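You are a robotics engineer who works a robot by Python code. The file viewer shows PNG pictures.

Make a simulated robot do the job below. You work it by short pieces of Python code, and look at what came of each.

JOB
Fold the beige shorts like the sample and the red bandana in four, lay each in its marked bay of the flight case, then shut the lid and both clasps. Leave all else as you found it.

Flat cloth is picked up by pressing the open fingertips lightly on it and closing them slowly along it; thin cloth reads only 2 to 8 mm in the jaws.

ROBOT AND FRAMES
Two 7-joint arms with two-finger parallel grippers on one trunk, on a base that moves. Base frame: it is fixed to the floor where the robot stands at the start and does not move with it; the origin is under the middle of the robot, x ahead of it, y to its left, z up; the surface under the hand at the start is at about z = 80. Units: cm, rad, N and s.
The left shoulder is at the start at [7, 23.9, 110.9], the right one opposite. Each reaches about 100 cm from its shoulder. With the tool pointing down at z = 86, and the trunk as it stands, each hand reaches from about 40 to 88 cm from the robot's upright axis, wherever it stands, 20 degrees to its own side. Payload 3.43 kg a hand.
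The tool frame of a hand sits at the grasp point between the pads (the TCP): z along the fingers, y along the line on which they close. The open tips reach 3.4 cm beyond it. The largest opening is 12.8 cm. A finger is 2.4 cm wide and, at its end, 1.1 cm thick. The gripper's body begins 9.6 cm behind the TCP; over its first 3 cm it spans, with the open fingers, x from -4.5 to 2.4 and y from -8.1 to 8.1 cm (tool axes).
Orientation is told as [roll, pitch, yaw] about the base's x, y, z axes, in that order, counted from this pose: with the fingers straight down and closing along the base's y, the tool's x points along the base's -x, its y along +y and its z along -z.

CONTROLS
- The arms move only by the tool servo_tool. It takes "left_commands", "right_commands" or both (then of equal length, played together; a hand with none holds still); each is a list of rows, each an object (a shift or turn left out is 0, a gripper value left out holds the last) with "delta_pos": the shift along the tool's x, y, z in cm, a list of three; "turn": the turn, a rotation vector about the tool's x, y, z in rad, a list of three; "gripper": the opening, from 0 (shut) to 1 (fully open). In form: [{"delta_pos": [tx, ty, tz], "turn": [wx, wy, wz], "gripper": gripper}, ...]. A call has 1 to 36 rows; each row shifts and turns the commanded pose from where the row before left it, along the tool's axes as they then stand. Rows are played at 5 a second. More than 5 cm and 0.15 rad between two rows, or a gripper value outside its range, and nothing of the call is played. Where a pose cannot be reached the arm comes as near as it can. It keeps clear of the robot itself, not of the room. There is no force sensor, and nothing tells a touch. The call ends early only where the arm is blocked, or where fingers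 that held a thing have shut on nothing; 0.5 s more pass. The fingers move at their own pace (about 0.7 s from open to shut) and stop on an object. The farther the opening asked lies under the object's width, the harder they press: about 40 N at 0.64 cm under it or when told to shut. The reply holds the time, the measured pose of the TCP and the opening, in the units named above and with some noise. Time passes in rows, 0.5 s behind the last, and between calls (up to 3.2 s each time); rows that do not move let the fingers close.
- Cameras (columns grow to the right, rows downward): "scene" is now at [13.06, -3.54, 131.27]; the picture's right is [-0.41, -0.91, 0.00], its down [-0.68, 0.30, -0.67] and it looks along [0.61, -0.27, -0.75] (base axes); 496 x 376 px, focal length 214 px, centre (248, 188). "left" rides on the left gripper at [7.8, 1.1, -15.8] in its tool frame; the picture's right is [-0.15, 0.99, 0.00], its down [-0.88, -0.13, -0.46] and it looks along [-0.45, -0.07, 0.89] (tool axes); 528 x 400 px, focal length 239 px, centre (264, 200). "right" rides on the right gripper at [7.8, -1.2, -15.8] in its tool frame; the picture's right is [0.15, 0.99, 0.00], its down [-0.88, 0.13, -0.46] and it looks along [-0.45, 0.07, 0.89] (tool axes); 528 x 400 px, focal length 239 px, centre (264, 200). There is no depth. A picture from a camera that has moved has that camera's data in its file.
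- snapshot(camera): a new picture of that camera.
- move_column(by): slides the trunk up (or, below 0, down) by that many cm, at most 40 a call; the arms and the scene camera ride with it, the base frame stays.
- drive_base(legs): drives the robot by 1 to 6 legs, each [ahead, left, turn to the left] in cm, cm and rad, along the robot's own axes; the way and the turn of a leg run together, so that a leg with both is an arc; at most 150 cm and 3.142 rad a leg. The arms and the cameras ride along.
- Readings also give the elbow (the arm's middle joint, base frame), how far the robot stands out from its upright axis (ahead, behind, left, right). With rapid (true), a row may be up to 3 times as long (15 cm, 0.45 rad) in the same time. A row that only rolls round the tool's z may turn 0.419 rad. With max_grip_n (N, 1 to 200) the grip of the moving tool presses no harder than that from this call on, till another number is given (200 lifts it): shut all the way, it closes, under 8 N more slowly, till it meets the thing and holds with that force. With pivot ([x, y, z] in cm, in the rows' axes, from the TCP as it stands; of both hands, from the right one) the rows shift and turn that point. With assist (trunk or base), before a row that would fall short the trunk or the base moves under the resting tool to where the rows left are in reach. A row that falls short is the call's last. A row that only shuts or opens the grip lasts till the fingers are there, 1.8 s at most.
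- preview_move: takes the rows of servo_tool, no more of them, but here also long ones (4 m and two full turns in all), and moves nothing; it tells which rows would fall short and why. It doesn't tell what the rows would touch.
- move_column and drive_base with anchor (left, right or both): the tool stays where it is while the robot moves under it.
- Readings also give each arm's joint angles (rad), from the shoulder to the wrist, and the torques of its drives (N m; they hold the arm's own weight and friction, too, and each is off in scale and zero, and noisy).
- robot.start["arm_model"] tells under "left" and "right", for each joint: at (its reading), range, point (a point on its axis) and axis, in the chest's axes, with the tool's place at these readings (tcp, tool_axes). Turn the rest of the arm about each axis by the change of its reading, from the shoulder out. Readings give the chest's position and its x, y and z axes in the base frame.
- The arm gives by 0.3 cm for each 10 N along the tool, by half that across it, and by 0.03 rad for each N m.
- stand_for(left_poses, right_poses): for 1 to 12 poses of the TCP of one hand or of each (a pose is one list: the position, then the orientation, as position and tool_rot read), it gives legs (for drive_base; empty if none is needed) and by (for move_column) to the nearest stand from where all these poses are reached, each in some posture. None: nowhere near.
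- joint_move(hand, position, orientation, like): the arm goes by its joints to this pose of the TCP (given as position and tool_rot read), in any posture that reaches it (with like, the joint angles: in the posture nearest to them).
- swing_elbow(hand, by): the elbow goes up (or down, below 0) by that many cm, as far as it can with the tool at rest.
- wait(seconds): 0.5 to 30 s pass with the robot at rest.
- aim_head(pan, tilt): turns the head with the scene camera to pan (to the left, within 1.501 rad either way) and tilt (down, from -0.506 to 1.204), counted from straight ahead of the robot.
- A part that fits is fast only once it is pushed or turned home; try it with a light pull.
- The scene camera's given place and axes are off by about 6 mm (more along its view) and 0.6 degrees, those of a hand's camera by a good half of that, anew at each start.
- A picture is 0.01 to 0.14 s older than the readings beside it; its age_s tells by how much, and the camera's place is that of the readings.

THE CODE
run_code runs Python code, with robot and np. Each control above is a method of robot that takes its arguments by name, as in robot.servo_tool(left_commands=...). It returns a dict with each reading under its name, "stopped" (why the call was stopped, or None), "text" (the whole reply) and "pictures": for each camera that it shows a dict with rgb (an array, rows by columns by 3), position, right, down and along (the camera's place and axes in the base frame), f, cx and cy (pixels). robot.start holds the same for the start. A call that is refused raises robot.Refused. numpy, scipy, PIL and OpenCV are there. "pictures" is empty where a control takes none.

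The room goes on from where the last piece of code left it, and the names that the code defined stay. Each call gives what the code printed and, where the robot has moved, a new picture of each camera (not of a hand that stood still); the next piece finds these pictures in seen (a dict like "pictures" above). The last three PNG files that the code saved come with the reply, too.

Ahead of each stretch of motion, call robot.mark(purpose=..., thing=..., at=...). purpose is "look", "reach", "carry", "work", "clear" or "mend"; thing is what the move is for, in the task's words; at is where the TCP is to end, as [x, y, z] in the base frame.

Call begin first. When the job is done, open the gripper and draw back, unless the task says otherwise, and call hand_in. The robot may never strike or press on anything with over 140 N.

Request:
begin()

```text
The code runs in /workdir/runs/start0.
time: 0.0
left_position: [61.45, 3.34, 100.75]
left_tool_rot: [0.0, 0.002, 0.0]
left_width: 12.81
left_joint angles: [1.546, 0.262, -1.15, 1.559, 1.538, -1.983, 1.285]
left_joint torques: [30.86, 0.67, 8.66, -0.92, 0.16, -0.01, 0.11]
left_elbow: [49.2, 32.2, 111.2]
right_position: [38.98, -34.81, 96.85]
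right_tool_rot: [0.0, 0.0, 0.0]
right_width: 12.81
right_joint angles: [1.173, 1.15, -0.723, 2.405, -1.314, 2.009, -1.899]
right_joint torques: [15.32, 7.29, 7.9, 0.25, 0.15, -0.06, -0.06]
right_elbow: [25.9, -62.2, 105.6]
trunk travel left (down, up): [-58.9, 35.1]
robot x, y, heading: [-0.15, 0.05, -0.003]
stands out: [66.0, 30.0, 40.0, 70.0]
chest position: [0.43, -0.16, 110.85]
chest axes: [[1.0, 0.0, -0.0039], [0.0, 1.0, 0.0014], [0.0039, -0.0014, 1.0]]
head pan, tilt: [-0.417, 0.84]
at 0 s; pictures: scene, right, left
```

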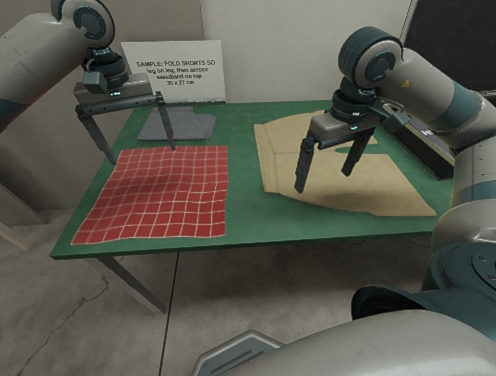

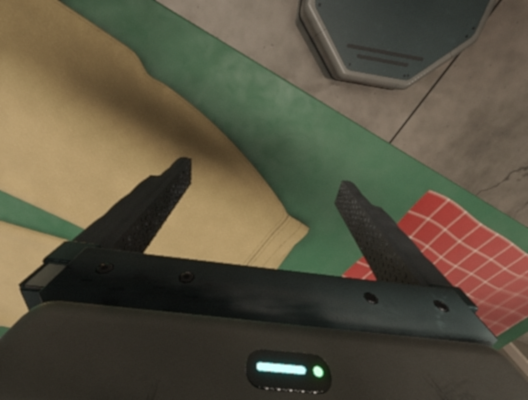

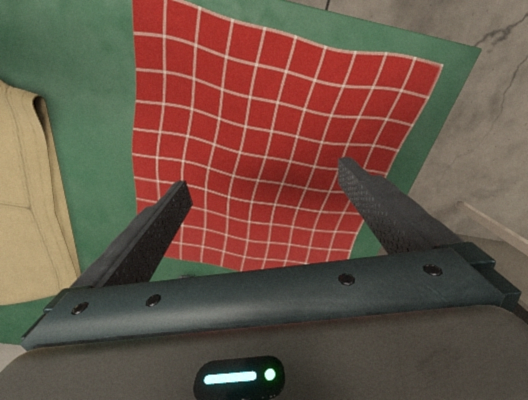

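```python
from PIL import Image
import cv2, json
print(robot.start.keys())
for k,v in robot.start.items():
    if k not in('pictures','text'): print(k, v)
P=robot.start['pictures']
for k,p in P.items():
    print(k,{a:b for a,b in p.items() if a!='rgb'})
def up(rgb,s=3,box=None,name='a.png'):
    if box is not None:
        x0,y0,x1,y1=box; rgb=rgb[y0:y1,x0:x1]
    im=cv2.resize(np.ascontiguousarray(rgb),None,fx=s,fy=s,interpolation=cv2.INTER_CUBIC)
    Image.fromarray(im).save(name)
up(P['scene']['rgb'],3,name='s0.png')
up(P['scene']['rgb'],7,(110,30,260,160),name='s1.png')
```

```text
dict_keys(['stopped', 'text', 'time', 'left_position', 'left_tool_rot', 'left_width', 'left_joint angles', 'left_joint torques', 'left_elbow', 'right_position', 'right_tool_rot', 'right_width', 'right_joint angles', 'right_joint torques', 'right_elbow', 'trunk travel left (down, up)', 'robot x, y, heading', 'stands out', 'chest position', 'chest axes', 'head pan, tilt', 'pictures', 'arm_model'])
stopped None
time 0.0
left_position [61.45, 3.34, 100.75]
left_tool_rot [0.0, 0.002, 0.0]
left_width 12.81
left_joint angles [1.546, 0.262, -1.15, 1.559, 1.538, -1.983, 1.285]
left_joint torques [30.86, 0.67, 8.66, -0.92, 0.16, -0.01, 0.11]
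left_elbow [49.2, 32.2, 111.2]
right_position [38.98, -34.81, 96.85]
right_tool_rot [0.0, 0.0, 0.0]
right_width 12.81
right_joint angles [1.173, 1.15, -0.723, 2.405, -1.314, 2.009, -1.899]
right_joint torques [15.32, 7.29, 7.9, 0.25, 0.15, -0.06, -0.06]
right_elbow [25.9, -62.2, 105.6]
trunk travel left (down, up) [-58.9, 35.1]
robot x, y, heading [-0.15, 0.05, -0.003]
stands out [66.0, 30.0, 40.0, 70.0]
chest position [0.43, -0.16, 110.85]
chest axes [[1.0, 0.0, -0.0039], [0.0, 1.0, 0.0014], [0.0039, -0.0014, 1.0]]
head pan, tilt [-0.417, 0.84]
arm_model {'left': {'at': [1.54619, 0.26267, -1.15017, 1.55928, 1.53694, -1.98322, 1.28421], 'range': [[-1.15192, 2.96706], [-0.40143, 2.56563], [-2.56563, 2.56563], [0.03491, 2.51327], [-2.86234, 2.86234], [-2.00713, 2.00713], [-3.00197, 3.00197]], 'point': [[6.57, 16.48, 0.04], [6.57, 24.1, 0.03], [18.98, 27.44, -0.23], [48.73, 32.34, 0.47], [54.64, 23.77, 4.74], [60.51, 3.68, 14.0], [60.55, 3.66, 8.5]], 'axis': [[0.0, -1.0, 0.0014], [0.0208, 0.0014, 0.9998], [-0.9655, -0.2596, 0.0205], [0.087, -0.3956, -0.9143], [-0.2566, 0.8779, -0.4043], [-0.9591, -0.283, -0.0058], [-0.0066, 0.002, 1.0]], 'slides': [False, False, False, False, False, False, False], 'tcp': [60.67, 3.63, -9.6], 'tool_axes': [[-1.0, -0.0004, -0.0066], [-0.0003, 1.0, -0.002], [0.0066, -0.002, -1.0]]}, 'right': {'at': [1.17373, 1.1507, -0.72222, 2.40506, -1.31353, 2.00905, -1.89874], 'range': [[-1.15192, 2.96706], [-0.40143, 2.56563], [-2.56563, 2.56563], [0.03491, 2.51327], [-2.86234, 2.86234], [-2.00713, 2.00713], [-3.00197, 3.00197]], 'point': [[6.57, -16.17, 0.08], [6.57, -23.79, 0.1], [11.41, -35.53, -1.9], [25.47, -62.03, -5.04], [31.44, -54.14, 0.31], [38.05, -34.49, 10.03], [38.09, -34.51, 4.53]], 'axis': [[0.0, -1.0, 0.0014], [-0.3831, -0.0013, -0.9237],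 [0.3768, -0.9132, -0.155], [-0.3795, -0.3048, 0.8735], [0.2885, 0.8581, 0.4248], [-0.9467, 0.322, -0.0076], [0.0073, -0.002, -1.0]], 'slides': [False, False, False, False, False, False, False], 'tcp': [38.22, -34.54, -13.56], 'tool_axes': [[-1.0, -0.0001, -0.0073], [-0.0001, 1.0, -0.002], [0.0073, -0.002, -1.0]]}}
scene {'position': array([ 13.06,  -3.54, 131.27]), 'right': array([-4.056e-01, -9.140e-01,  3.000e-04]), 'down': array([-0.6827,  0.3028, -0.665 ]), 'along': array([ 0.6078, -0.27  , -0.7468]), 'f': 214.5, 'cx': 248.0, 'cy': 188.0, 'age_s': 0.023}
right {'position': array([ 31.23, -35.96, 112.73]), 'right': array([-0.1467,  0.9892,  0.0027]), 'down': array([0.8815, 0.1295, 0.454 ]), 'along': array([ 0.4487,  0.0691, -0.891 ]), 'f': 238.6, 'cx': 264.0, 'cy': 200.0, 'age_s': 0.025}
left {'position': array([ 53.62,   4.47, 116.58]), 'right': array([0.1458, 0.9893, 0.0018]), 'down': array([ 0.882 , -0.1308,  0.4527]), 'along': array([ 0.4481, -0.0644, -0.8917]), 'f': 238.6, 'cx': 264.0, 'cy': 200.0, 'age_s': 0.025}
at 0 s; pictures: s0.png, s1.png
```

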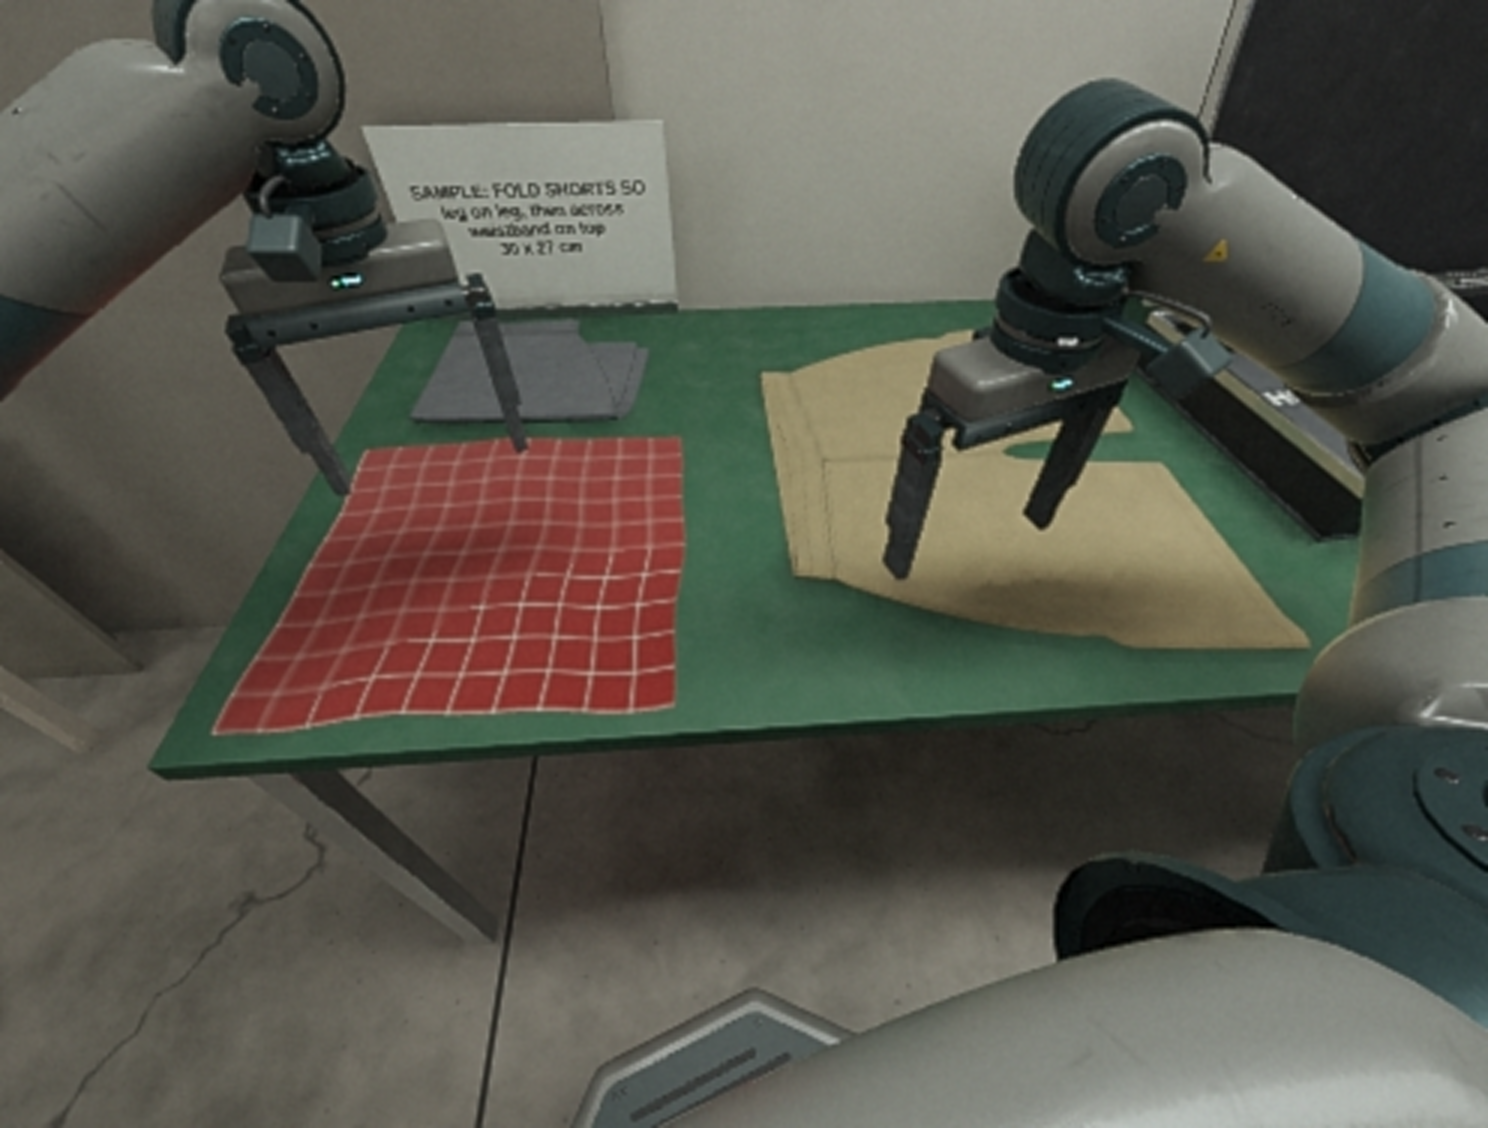

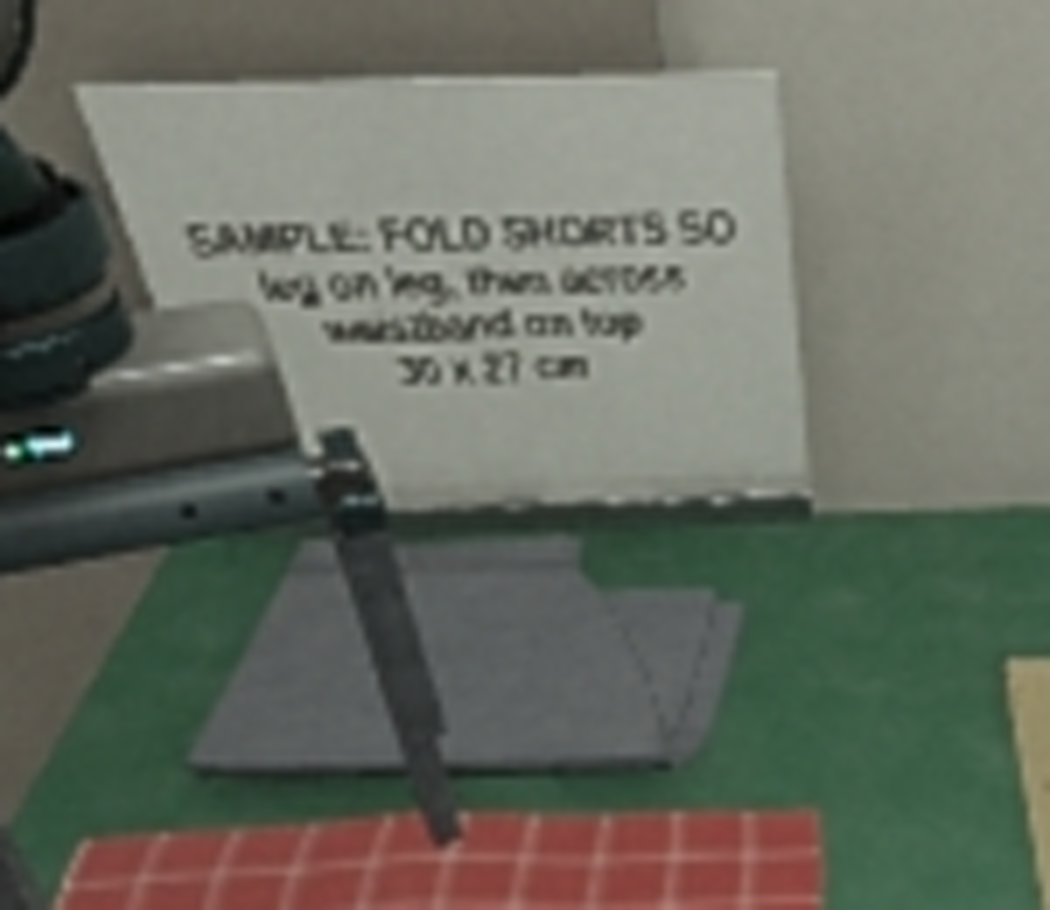

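```python
def ray(p,u,v):
    d=np.array(p['along'])+np.array(p['right'])*(u-p['cx'])/p['f']+np.array(p['down'])*(v-p['cy'])/p['f']
    return d/np.linalg.norm(d)
def hit(p,u,v,z=80.):
    d=ray(p,u,v); o=np.array(p['position']); return o+d*(z-o[2])/d[2]
def proj(p,X):
    X=np.asarray(X,float)-np.array(p['position'])
    a=X@np.array(p['along'])
    return np.stack([p['cx']+p['f']*(X@np.array(p['right']))/a,p['cy']+p['f']*(X@np.array(p['down']))/a],-1)
def tri(obs):
    A=np.zeros((3,3));b=np.zeros(3)
    for p,u,v in obs:
        d=ray(p,u,v);M=np.eye(3)-np.outer(d,d);A+=M;b+=M@np.array(p['position'])
    X=np.linalg.solve(A,b)
    return X,[np.round(proj(p,X)-[u,v],1) for p,u,v in obs]
s=P['scene']
for n,(u,v) in dict(tFL=(149/3,768/3),tFR=(1295/3,693/3),tBL=(405/3,320/3),tBR=(990/3,300/3),bFL=(213/3,733/3),bFR=(675/3,708/3),bBR=(682/3,437/3),bBL=(365/3,451/3),wN=(793/3,576/3),wF=(762/3,373/3),hemNo=(1310/3,646/3),hemNi=(1164/3,463/3),hemFi=(1132/3,431/3),crotch=(1004/3,452/3),caseFL=(1315/3,540/3)).items():
    print(n,np.round(hit(s,u,v),1))
print(tri([(s,213/3,733/3),(P['left'],443,64)]))
print(tri([(s,149/3,768/3),(P['left'],481,47)]))
print(tri([(s,675/3,708/3),(P['right'],431,190)]))
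print(tri([(s,793/3,576/3),(P['right'],309,228),(P['left'],40,95)]))
```

```text
tFL [54.1 32.4 80. ]
tFR [ 20.3 -61.3  80. ]
tBL [125.    6.5  80. ]
tBR [ 92.3 -84.   80. ]
bFL [55.5 27.8 80. ]
bFR [41.6 -9.5 80. ]
bBR [ 78.2 -23.7  80. ]
bBL [91.7 14.  80. ]
wN [ 51.2 -26.1  80. ]
wF [ 87.6 -39.5  80. ]
hemNo [ 23.2 -67.4  80. ]
hemNi [ 49.  -76.5  80. ]
hemFi [ 55.5 -77.9  80. ]
crotch [ 58.8 -59.8  80. ]
caseFL [ 32.5 -81.1  80. ]
(array([55.32743845, 27.88378675, 80.37814123]), [array([-1.2,  0. ]), array([-2.4,  0.2])])
(array([54.06699146, 32.53102689, 80.17862333]), [array([-1.2, -0. ]), array([-2.3,  0.2])])
(array([41.7693395 , -9.38657706, 80.52268262]), [array([-0.8, -1.4]), array([-0.2, -2.8])])
(array([ 50.95180462, -25.82320341,  80.91725852]), [array([-0.3, -1.2]), array([-0.6, -1.2]), array([ 1. , -1.5])])
at 0 s; pictures: none, as the robot has not moved
```

```python
robot.mark(purpose="look",thing="flight case",at=[38.98,-34.81,96.85])
r=robot.aim_head(pan=-1.1,tilt=0.55)
print(r['text'])
s2=r['pictures']['scene'] if 'scene' in r['pictures'] else robot.snapshot(camera='scene')['pictures']['scene']
up(s2['rgb'],3,name='s0.png')
```

```text
time: 1.4
left_position: [61.46, 3.37, 100.76]
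left_tool_rot: [0.002, 0.002, 0.0]
left_width: 12.81
left_joint angles: [1.546, 0.262, -1.15, 1.559, 1.538, -1.984, 1.283]
left_joint torques: [30.54, 0.77, 8.4, -0.55, 0.13, -0.02, 0.09]
left_elbow: [49.2, 32.2, 111.2]
right_position: [38.96, -34.79, 96.83]
right_tool_rot: [0.002, 0.002, 0.0]
right_width: 12.81
right_joint angles: [1.173, 1.15, -0.723, 2.405, -1.312, 2.009, -1.899]
right_joint torques: [15.23, 6.66, 7.74, 0.0, 0.12, -0.09, -0.04]
right_elbow: [25.9, -62.2, 105.6]
trunk travel left (down, up): [-58.9, 35.1]
robot x, y, heading: [-0.15, 0.05, -0.003]
stands out: [66.0, 30.0, 40.0, 70.0]
chest position: [0.43, -0.16, 110.85]
chest axes: [[1.0, 0.0, -0.0039], [0.0, 1.0, 0.0014], [0.0039, -0.0014, 1.0]]
head pan, tilt: [-1.1, 0.55]
at 1 s; pictures: scene, s0.png
```

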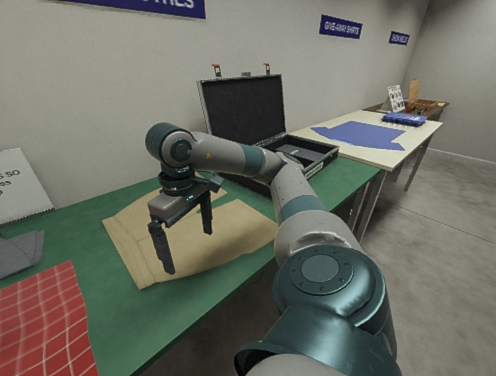

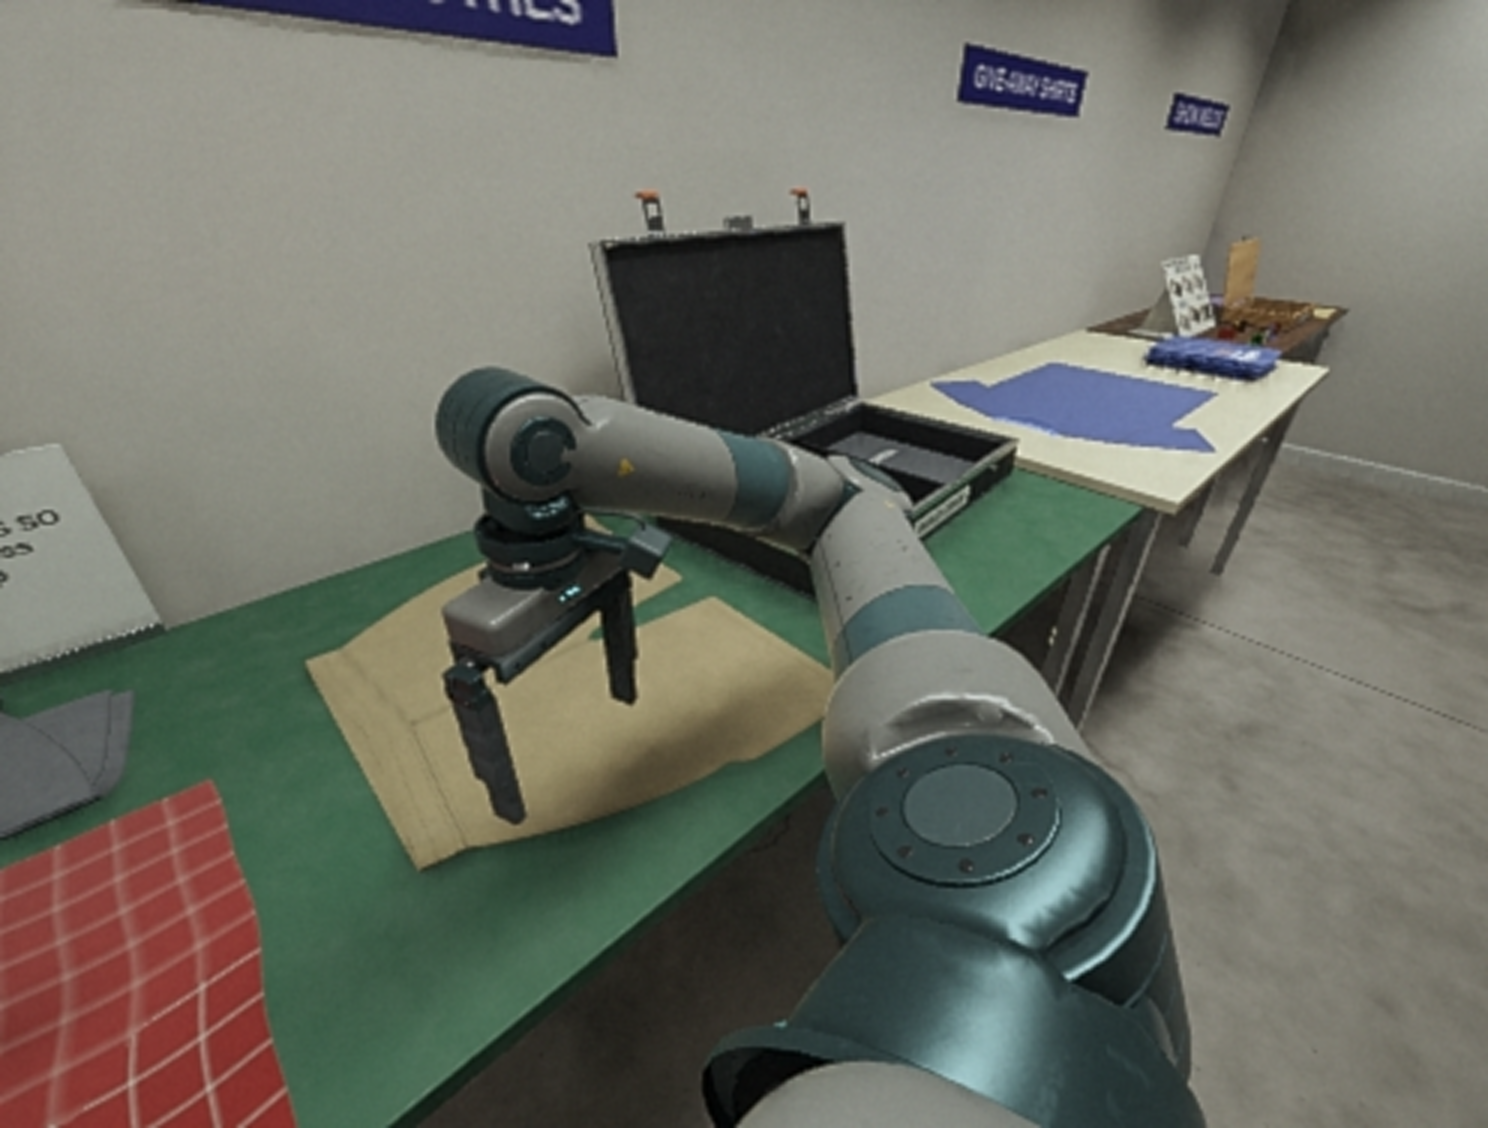

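```python
TH=-0.346
A_=np.array([np.cos(TH),np.sin(TH),0]);L_=np.array([-np.sin(TH),np.cos(TH),0]);Z_=np.array([0,0,1.])
RT=np.stack([A_,L_,Z_],1)
def T2B(t): return np.asarray(t,float)@RT.T
def B2T(b): return np.asarray(b,float)@RT
def hitT(p,u,v,z=80.): return np.round(B2T(hit(p,u,v,z)),1)
def top(p,a0,a1,l0,l1,z=80.,s=10,name=None,grid=5):
    aa=np.arange(a1,a0,-1/s);ll=np.arange(l1,l0,-1/s)
    Lg,Ag=np.meshgrid(ll,aa)
    X=T2B(np.stack([Ag,Lg,np.full_like(Ag,z)],-1))
    uv=proj(p,X).astype(np.float32)
    dep=(X-np.array(p['position']))@np.array(p['along'])
    uv[dep<1]=-10
    im=cv2.remap(np.ascontiguousarray(p['rgb']),uv[...,0],uv[...,1],cv2.INTER_CUBIC)
    if grid:
        ov=im.copy()
        for a in np.arange(np.ceil(a0/grid)*grid,a1,grid):
            y=int((a1-a)*s);cv2.line(ov,(0,y),(im.shape[1],y),(255,255,0),1)
        for l in np.arange(np.ceil(l0/grid)*grid,l1,grid):
            x=int((l1-l)*s);cv2.line(ov,(x,0),(x,im.shape[0]),(255,255,0),1)
        im=cv2.addWeighted(im,0.78,ov,0.22,0)
        for a in np.arange(np.ceil(a0/grid)*grid,a1,grid):
            y=int((a1-a)*s);cv2.putText(im,'%g'%a,(2,y+4),0,0.42,(255,255,0),1)
        for l in np.arange(np.ceil(l0/grid)*grid,l1,grid):
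            x=int((l1-l)*s);cv2.putText(im,'%g'%l,(x-12,12),0,0.42,(255,255,0),1)
    if name: Image.fromarray(im).save(name)
    return im
top(s,35,120,-75,55,s=10,name='t0.png')
top(s2,35,120,-140,15,s=9,name='t1.png')
top(s,80,120,10,55,z=81,s=22,name='t2.png');
```

```text
at 1 s; pictures: t0.png, t1.png, t2.png
```

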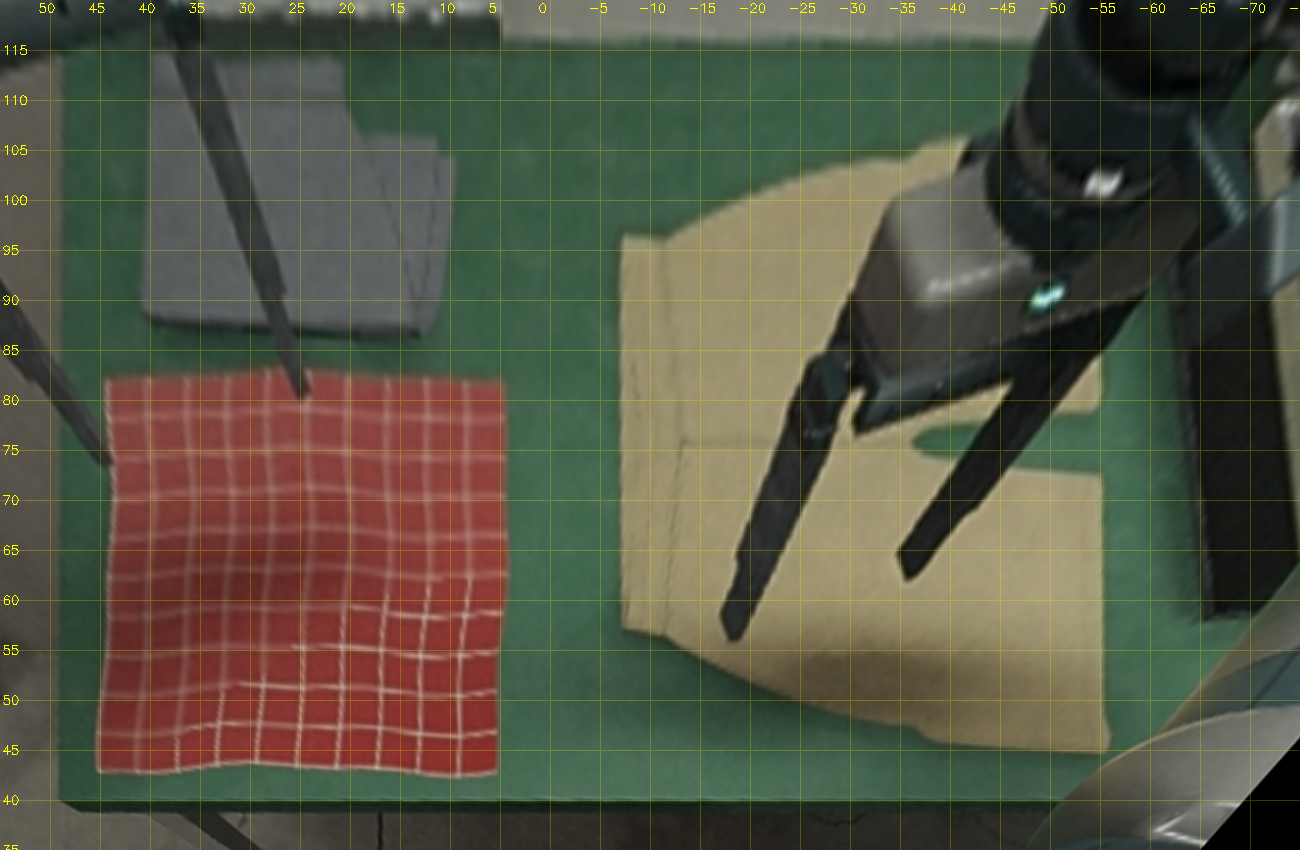

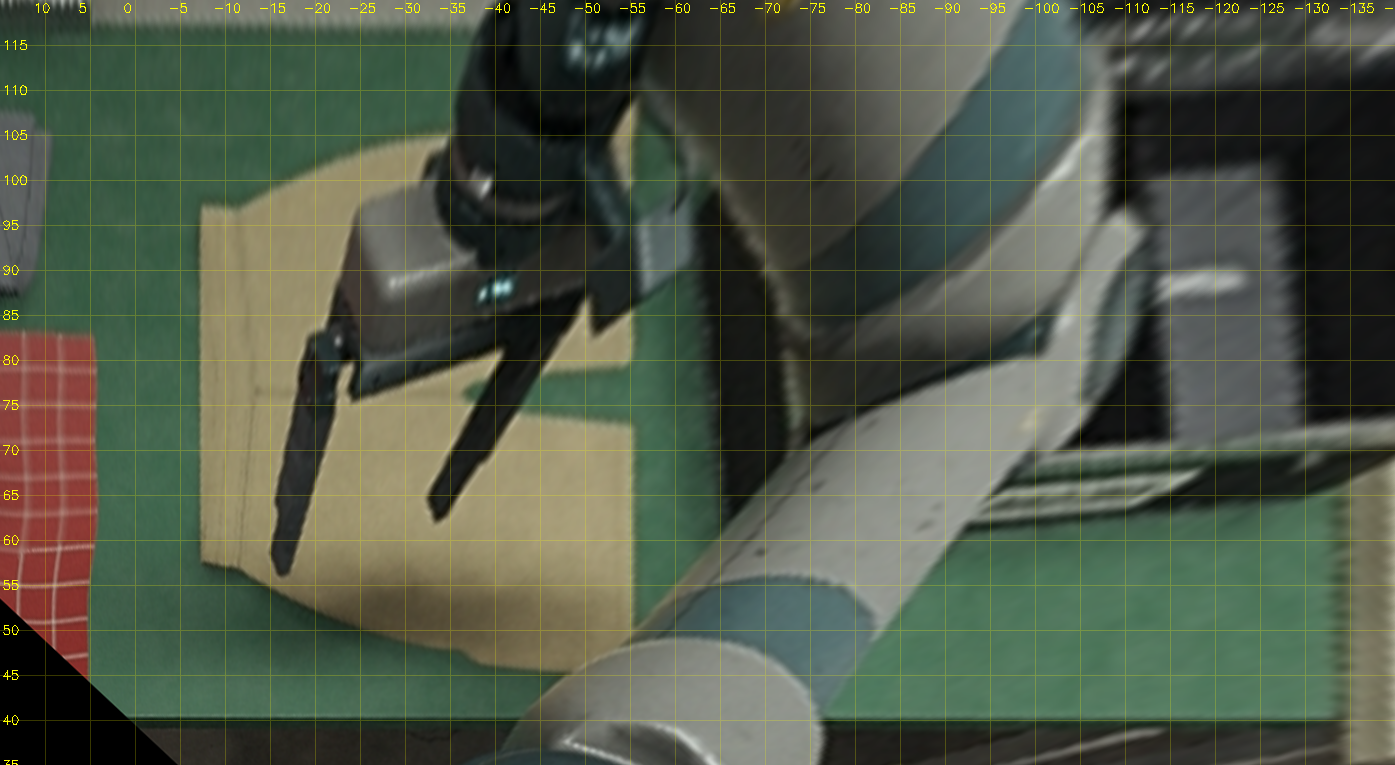

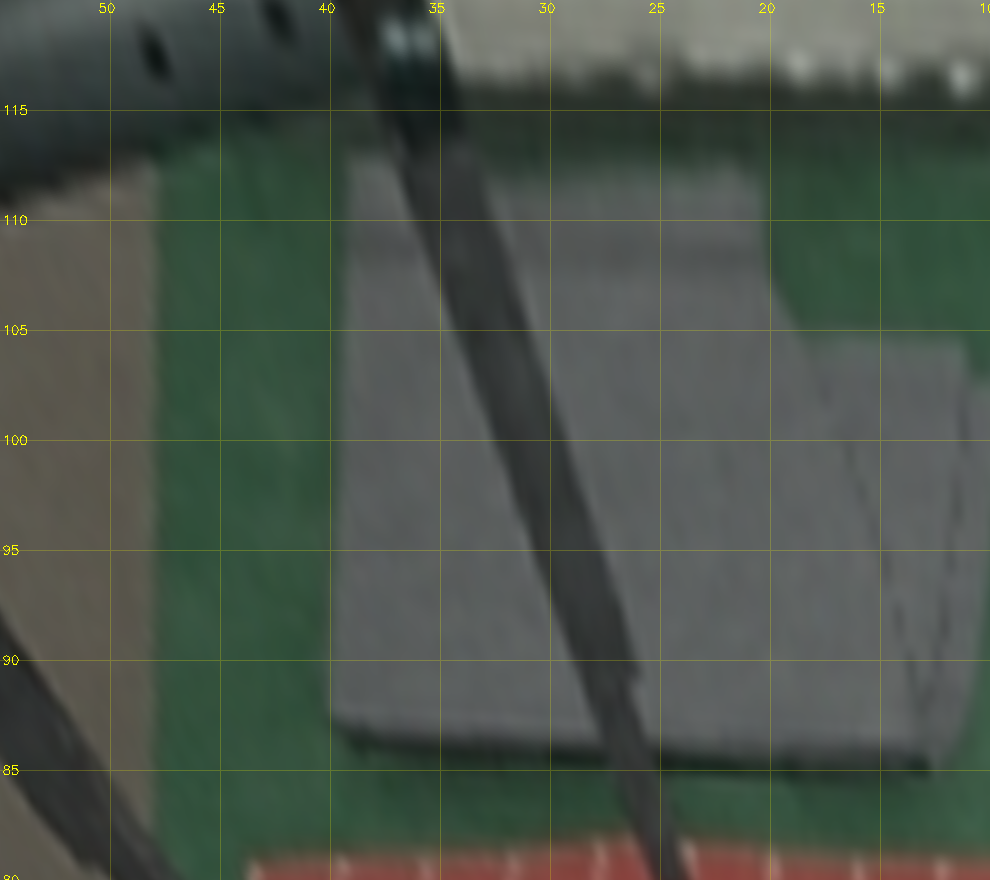

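```python
from scipy.spatial.transform import Rotation as Rot, Slerp
from scipy.optimize import least_squares
from scipy.interpolate import PchipInterpolator, CubicSpline
R0=np.diag([-1.,1,-1])
def rpy2R(r): return Rot.from_euler('xyz',r).as_matrix()@R0
def R2rpy(R): return Rot.from_matrix(R@R0.T).as_euler('xyz')
def Rax(ax,ang): return Rot.from_rotvec(np.array(ax,float)/np.linalg.norm(ax)*ang).as_matrix()
AM=robot.start['arm_model']
def fk(h,q,full=False):
    m=AM[h];R=np.eye(3);t=np.zeros(3);pts=[]
    for i in range(7):
        p=np.array(m['point'][i]);Ri=Rax(m['axis'][i],q[i]-m['at'][i])
        pts.append(R@p+t)
        t=t+R@(p-Ri@p);R=R@Ri
    P_=R@np.array(m['tcp'])+t;Rt=R@np.array(m['tool_axes']).T
    return (P_,Rt,np.array(pts)) if full else (P_,Rt)
def ik(h,p,R,q0,w=0.02):
    rg=np.array(AM[h]['range']);q0=np.clip(q0,rg[:,0]+.03,rg[:,1]-.03)
    def f(q):
        P_,Rt=fk(h,q)
        return np.r_[P_-p,30*Rot.from_matrix(Rt@R.T).as_rotvec(),w*(q-q0)]
    r=least_squares(f,q0,bounds=(rg[:,0]+.02,rg[:,1]-.02),xtol=1e-5,ftol=1e-6,max_nfev=60)
    return r.x,np.linalg.norm(r.fun[:6])
# chest outline & base outline
for u,v in [(200,372),(250,356),(300,338),(350,322),(400,311),(440,312)]:
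    print([np.round(hit(s,u,v,z),1) for z in (122,118,112)])
for z in (15,25,35):
    print(z,[np.round(hit(P['right'],u,v,z),1) for u,v in [(300,20),(335,80),(405,88),(478,38)]], [np.round(hit(s,u,v,z),1) for u,v in [(200,357),(252,330),(283,345)]])
print(tri([(P['right'],405,88),(s,252,330)]))
print(tri([(P['right'],478,38),(s,200,357)]))
import inspect
print([m for m in dir(robot) if not m.startswith('_')])
```

```text
[array([ 13.9,  -2.2, 122. ]), array([ 14.2,  -1.6, 118. ]), array([ 14.7,  -0.7, 112. ])]
[array([ 13.6,  -3.8, 122. ]), array([ 13.8,  -4. , 118. ]), array([ 14.1,  -4.2, 112. ])]
[array([ 13.3,  -5.7, 122. ]), array([ 13.4,  -6.6, 118. ]), array([ 13.6,  -8. , 112. ])]
[array([ 13. ,  -7.7, 122. ]), array([ 12.9,  -9.4, 118. ]), array([ 12.9, -12.1, 112. ])]
[array([ 12.5,  -9.7, 122. ]), array([ 12.2, -12.3, 118. ]), array([ 11.8, -16.3, 112. ])]
[array([ 11.8, -11. , 122. ]), array([ 11.3, -14.3, 118. ]), array([ 10.5, -19.1, 112. ])]
15 [array([ 12.3, -26.4,  15. ]), array([27.9, -9.9, 15. ]), array([26.6, 16.6, 15. ]), array([ 8.3, 35. , 15. ])] [array([27.8, 12.3, 15. ]), array([ 27.6, -12. ,  15. ]), array([ 17. , -22.2,  15. ])]
25 [array([ 14.3, -27.4,  25. ]), array([ 28.2, -12.6,  25. ]), array([27.1, 11.2, 25. ]), array([10.6, 27.7, 25. ])] [array([26.5, 10.9, 25. ]), array([ 26.3, -11.3,  25. ]), array([ 16.7, -20.6,  25. ])]
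35 [array([ 16.2, -28.4,  35. ]), array([ 28.6, -15.2,  35. ]), array([27.6,  5.8, 35. ]), array([13. , 20.4, 35. ])] [array([25.2,  9.6, 35. ]), array([ 25.1, -10.6,  35. ]), array([ 16.3, -19. ,  35. ])]
(array([25.44265332, -7.94853643, 58.59262173]), [array([  1.5, -18.7]), array([ -7.5, -10.8])])
(array([20.27687421,  5.15107201, 58.15477453]), [array([ 1.9, 12.8]), array([6.8, 6.4])])
['Refused', 'start']
at 1 s; pictures: none, as the robot has not moved
```

```python
top(P['right'],40,85,-60,5,z=80.4,s=20,name='t0.png')
top(P['left'],40,100,-25,50,z=80.4,s=18,name='t1.png');
up(P['left']['rgb'],5,(0,60,200,330),name='s1.png')
```

```text
at 1 s; pictures: t0.png, t1.png, s1.png
```

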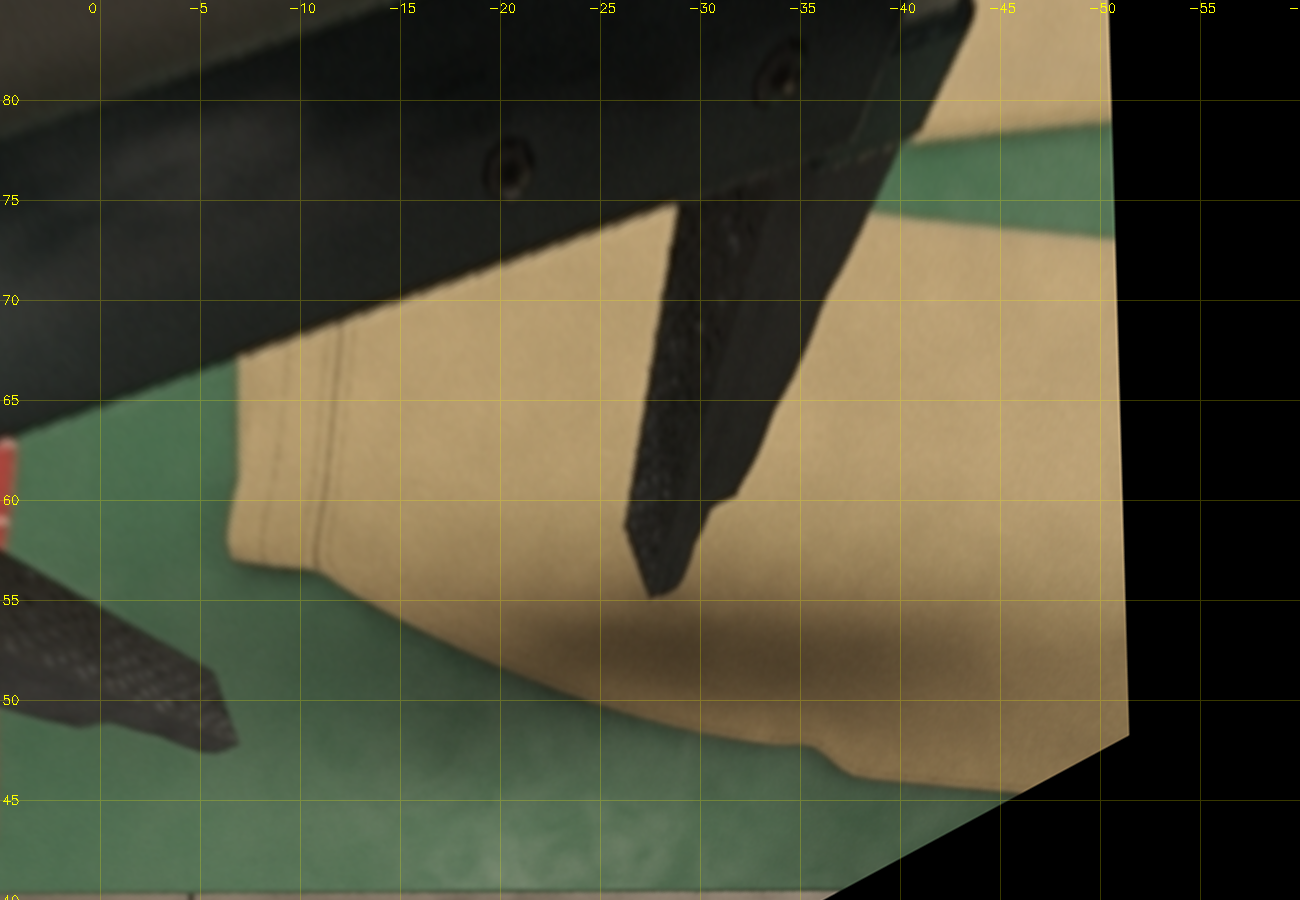

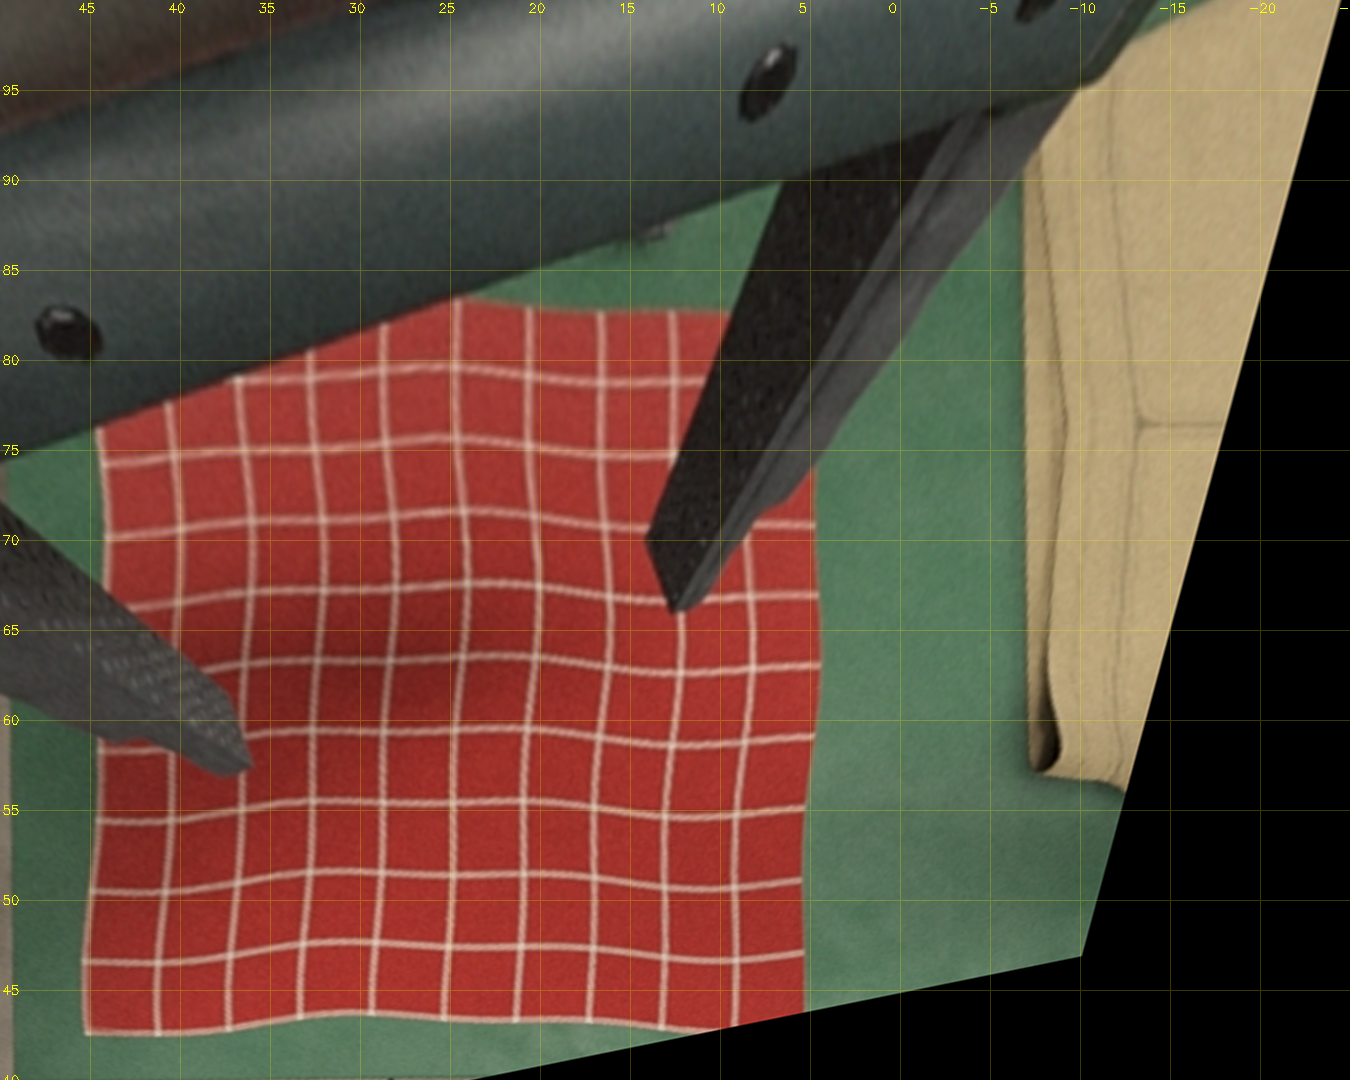

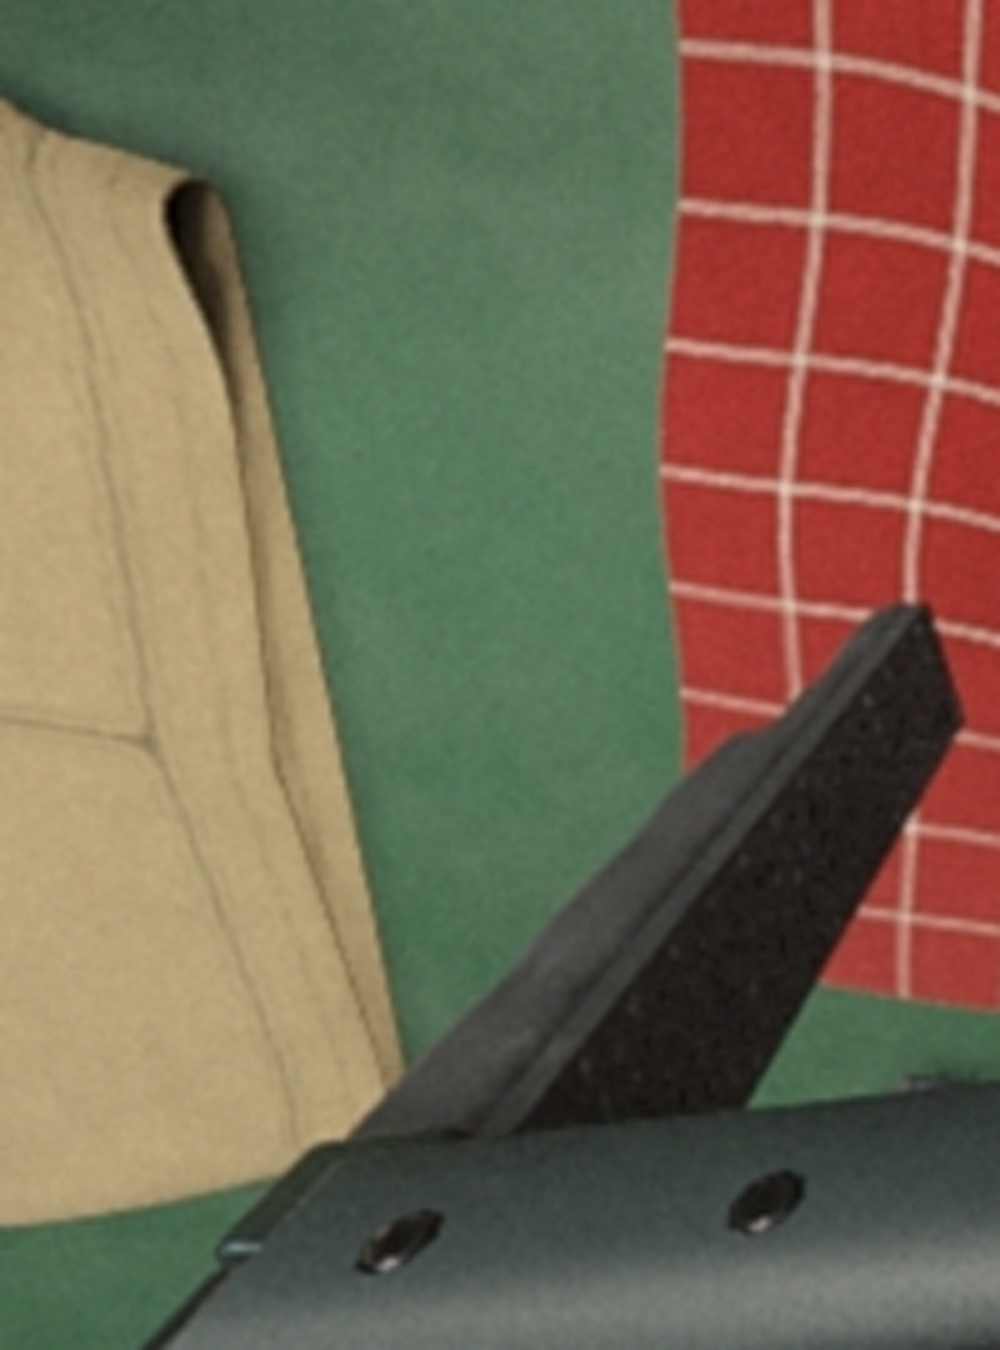

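```python
def ori(yaw=0.,tilt=0.,side=0.):
    # in table axes. tilt>0: fingers point ahead (wrist nearer the robot); side>0: fingers point to the left
    return Rax([1,0,0],side)@Rax([0,1,0],-tilt)@Rax([0,0,1],yaw)@R0
def chk(h,poses,stand,zc,q0,verbose=True):
    # poses in table axes; stand=(a,l,heading rel. table)
    Rc=Rax([0,0,1],stand[2]);c=np.array([stand[0],stand[1],zc])+Rc@np.array([0.58,-0.2,0])
    q=np.array(q0,float);out=[]
    for p,R in poses:
        q,e=ik(h,Rc.T@(np.array(p)-c),Rc.T@R,q,w=0.15)
        pts=fk(h,q,True)[2]
        out.append(e)
        if verbose: print(h,np.round(p,0),'err %.2f'%e,np.round(q,2),'elbow',np.round(Rc@pts[3]+c,0))
    return out,q
D=np.pi/180
qL=robot.start['left_joint angles'];qR=robot.start['right_joint angles']
for zc in (111,121,128):
    print(zc)
    chk('left',[((80+10,-10,95),ori(0,15*D)),((93.5,-10,83.4),ori(0,15*D)),((88,-10,96),ori(0,20*D)),((76,-10,100),ori(0,30*D)),((64,-10,96),ori(0,40*D)),((56,-10,84),ori(0,45*D))],(18,-31,0),zc,qL)
    chk('right',[((70,-55,100),ori(0,10*D)),((90,-52,95),ori(0,20*D)),((103.5,-52,83.6),ori(0,22*D)),((96,-52,103),ori(0,25*D)),((76,-52,110),ori(0,30*D)),((56,-52,103),ori(0,40*D)),((45,-52,84),ori(0,45*D))],(18,-31,0),zc,qR)
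```

```text
111
left [ 90 -10  95] err 0.00 [ 1.46  0.59 -1.21  1.57  1.26 -1.71  0.9 ] elbow [ 62.  14. 108.]
left [ 94. -10.  83.] err 0.00 [ 1.32  0.55 -1.27  1.42  1.14 -1.52  0.82] elbow [ 62.  13. 103.]
left [ 88 -10  96] err 0.00 [ 1.45  0.65 -1.2   1.72  1.22 -1.69  0.98] elbow [ 61.  16. 108.]
left [ 76 -10 100] err 0.00 [ 1.47  0.79 -1.14  2.23  1.21 -1.8   1.31] elbow [ 57.  21. 109.]
left [ 64 -10  96] err 6.33 [ 1.85  0.84 -1.7   2.49  1.18 -1.54  1.68] elbow [ 55.  23. 119.]
left [ 56 -10  84] err 13.39 [ 1.89  0.25 -2.55  2.49  0.62 -1.4   2.55] elbow [ 66.   2. 122.]
right [ 70 -55 100] err 0.00 [ 1.41  0.8  -0.98  2.16 -1.58  1.99 -1.85] elbow [ 57. -84. 108.]
right [ 90 -52  95] err 0.00 [ 1.41  0.61 -1.16  1.65 -1.97  1.7  -2.22] elbow [ 62. -77. 107.]
right [104. -52.  84.] err 0.00 [ 1.34  0.39 -1.23  1.04 -2.1   1.36 -2.53] elbow [ 65. -68. 103.]
right [ 96 -52 103] err 0.00 [ 1.55  0.53 -1.16  1.43 -1.98  1.67 -2.34] elbow [ 64. -74. 112.]
right [ 76 -52 110] err 0.00 [ 1.64  0.74 -1.06  2.12 -1.76  1.9  -1.87] elbow [ 59. -82. 115.]
right [ 56 -52 103] err 10.18 [ 1.93  0.79 -1.32  2.49 -1.49  1.77 -1.44] elbow [ 55. -83. 123.]
right [ 45 -52  84] err 18.36 [ 1.46 -0.38 -2.55  2.49 -2.09  1.99  0.12] elbow [ 64. -37. 104.]
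121
left [ 90 -10  95] err 0.00 [ 1.33  0.61 -1.28  1.58  1.16 -1.57  0.91] elbow [ 61.  15. 113.]
left [ 94. -10.  83.] err 0.00 [ 1.2   0.53 -1.33  1.35  1.06 -1.37  0.81] elbow [ 61.  12. 108.]
left [ 88 -10  96] err 0.00 [ 1.32  0.66 -1.27  1.73  1.1  -1.55  1.  ] elbow [ 60.  17. 113.]
left [ 76 -10 100] err 0.00 [ 1.29  0.82 -1.24  2.27  0.98 -1.68  1.33] elbow [ 56.  22. 113.]
left [ 64 -10  96] err 6.20 [ 1.67  0.8  -1.96  2.49  0.77 -1.47  1.82] elbow [ 57.  21. 123.]
left [ 56 -10  84] err 6.68 [ 1.13  0.68 -2.26  2.49 -0.14 -1.8   2.07] elbow [ 56.  18. 104.]
right [ 70 -55 100] err 0.00 [ 1.15  0.81 -0.96  2.22 -1.81  1.93 -1.9 ] elbow [ 55. -84. 110.]
right [ 90 -52  95] err 0.00 [ 1.2   0.6  -1.1   1.65 -2.14  1.62 -2.24] elbow [ 60. -77. 109.]
right [104. -52.  84.] err 0.00 [ 1.19  0.34 -1.16  0.94 -2.22  1.24 -2.58] elbow [ 64. -66. 107.]
right [ 96 -52 103] err 0.00 [ 1.34  0.54 -1.1   1.49 -2.13  1.61 -2.34] elbow [ 63. -74. 114.]
right [ 76 -52 110] err 0.00 [ 1.37  0.75 -1.01  2.23 -1.97  1.89 -1.87] elbow [ 58. -82. 116.]
right [ 56 -52 103] err 12.97 [ 1.37  0.7  -1.15  2.49 -1.89  1.99 -1.5 ] elbow [ 59. -80. 116.]
right [ 45 -52  84] err 12.98 [ 1.23  0.2  -2.55  2.49 -2.84  1.99 -0.49] elbow [ 64. -62. 105.]
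128
left [ 90 -10  95] err 0.00 [ 1.24  0.6  -1.33  1.54  1.1  -1.46  0.91] elbow [ 61.  14. 117.]
left [ 94. -10.  83.] err 0.00 [ 1.13  0.49 -1.37  1.25  1.02 -1.25  0.79] elbow [ 61.  10. 112.]
left [ 88 -10  96] err 0.00 [ 1.23  0.66 -1.32  1.7   1.01 -1.45  1.01] elbow [ 59.  17. 117.]
left [ 76 -10 100] err 0.00 [ 1.17  0.82 -1.31  2.25  0.82 -1.59  1.33] elbow [ 54.  22. 116.]
left [ 64 -10  96] err 3.96 [ 1.27  0.84 -1.82  2.49  0.43 -1.58  1.75] elbow [ 55.  23. 118.]
left [ 56 -10  84] err 0.81 [ 0.89  0.8  -2.09  2.49 -0.27 -1.72  1.89] elbow [ 49.  22. 107.]
right [ 70 -55 100] err 0.00 [ 1.02  0.82 -1.02  2.21 -1.96  1.83 -1.94] elbow [ 53. -85. 113.]
right [ 90 -52  95] err 0.00 [ 1.1   0.59 -1.13  1.62 -2.23  1.53 -2.25] elbow [ 59. -76. 113.]
right [104. -52.  84.] err 0.00 [ 1.12  0.28 -1.16  0.79 -2.25  1.11 -2.64] elbow [ 64. -64. 111.]
right [ 96 -52 103] err 0.00 [ 1.23  0.54 -1.11  1.49 -2.21  1.52 -2.33] elbow [ 62. -74. 117.]
right [ 76 -52 110] err 0.00 [ 1.21  0.76 -1.04  2.27 -2.13  1.82 -1.88] elbow [ 57. -83. 118.]
right [ 56 -52 103] err 12.82 [ 1.05  0.69 -1.21  2.49 -2.32  1.99 -1.6 ] elbow [ 56. -80. 112.]
right [ 45 -52  84] err 9.48 [ 1.18  0.21 -2.55  2.49 -2.84  1.99 -0.49] elbow [ 63. -62. 110.]
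at 1 s; pictures: none, as the robot has not moved
```

```python
ST={'r':r}
CMD={}
def meas(h,r=None):
    r=r or ST['r']
    return B2T(r[h+'_position']), RT.T@rpy2R(r[h+'_tool_rot'])
def sync(hs=('left','right')):
    for h in hs: CMD[h]=meas(h)
def standT(r=None):
    r=r or ST['r'];x,y,hd=r['robot x, y, heading'];t=B2T([x,y,0]);return np.array([t[0],t[1],hd-TH])
def show(r=None):
    r=r or ST['r']
    print('t',r['time'],'stopped',r['stopped'],'stand',np.round(standT(r),3),'chest z',r['chest position'][2])
    for h in('left','right'):
        p,R=meas(h,r);s_=''
        if h in CMD: s_='  meas-cmd %s rot %s'%(np.round(p-CMD[h][0],2),np.round(Rot.from_matrix(R@CMD[h][1].T).as_rotvec(),3))
        print(' ',h,np.round(p,2),'tip',np.round(p+3.4*R[:,2],2),'w',r[h+'_width'],s_)
        print('     q',r[h+'_joint angles'],'tau',r[h+'_joint torques'],'elb',np.round(B2T(r[h+'_elbow']),0))
def leg_to(a,l,hd):
    s_=standT();dth=hd-s_[2];c,sn=np.cos(s_[2]),np.sin(s_[2])
    d=np.array([[c,sn],[-sn,c]])@np.array([a-s_[0],l-s_[1]])
    if abs(dth)>1e-4:
        V=np.array([[np.sin(dth),-(1-np.cos(dth))],[1-np.cos(dth),np.sin(dth)]])/dth;d=np.linalg.solve(V,d)
    return [float(d[0]),float(d[1]),float(dth)]
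def drive(a,l,hd=0.,**kw):
    ST['r']=robot.drive_base(legs=[leg_to(a,l,hd)],**kw);sync();show();return ST['r']
def mark(purpose,thing,atT): robot.mark(purpose=purpose,thing=thing,at=[float(x) for x in np.round(T2B(atT),1)])
def snap(c): return robot.snapshot(camera=c)['pictures'][c]
def head(pan,tilt):
    ST['r']=robot.aim_head(pan=pan,tilt=tilt);return snap('scene')
sync()
mark('reach','beige shorts',(57,-66,96.8))
drive(18,-31,0)
s3=head(-0.25,0.75)
up(s3['rgb'],3,name='s0.png')
top(s3,35,120,-125,10,s=10,z=80.4,name='t0.png');
```

```text
t 4.2 stopped None stand [ 1.8145e+01 -3.1195e+01  2.0000e-03] chest z 110.85
  left [ 79.59 -27.56 100.75] tip [ 79.58 -27.55  97.35] w 12.81   meas-cmd [0. 0. 0.] rot [0. 0. 0.]
     q [1.546, 0.262, -1.15, 1.557, 1.538, -1.984, 1.283] tau [31.61, 1.22, 8.83, -0.4, 0.18, -0.02, 0.11] elb [ 67.   1. 111.]
  right [ 57.16 -65.75  96.79] tip [ 57.15 -65.74  93.39] w 12.81   meas-cmd [0. 0. 0.] rot [0. 0. 0.]
     q [1.173, 1.152, -0.723, 2.405, -1.314, 2.007, -1.899] tau [15.96, 6.44, 7.82, 0.45, 0.24, -0.03, 0.0] elb [ 44. -93. 106.]
at 6 s; pictures: scene, right, left, s0.png, t0.png
```

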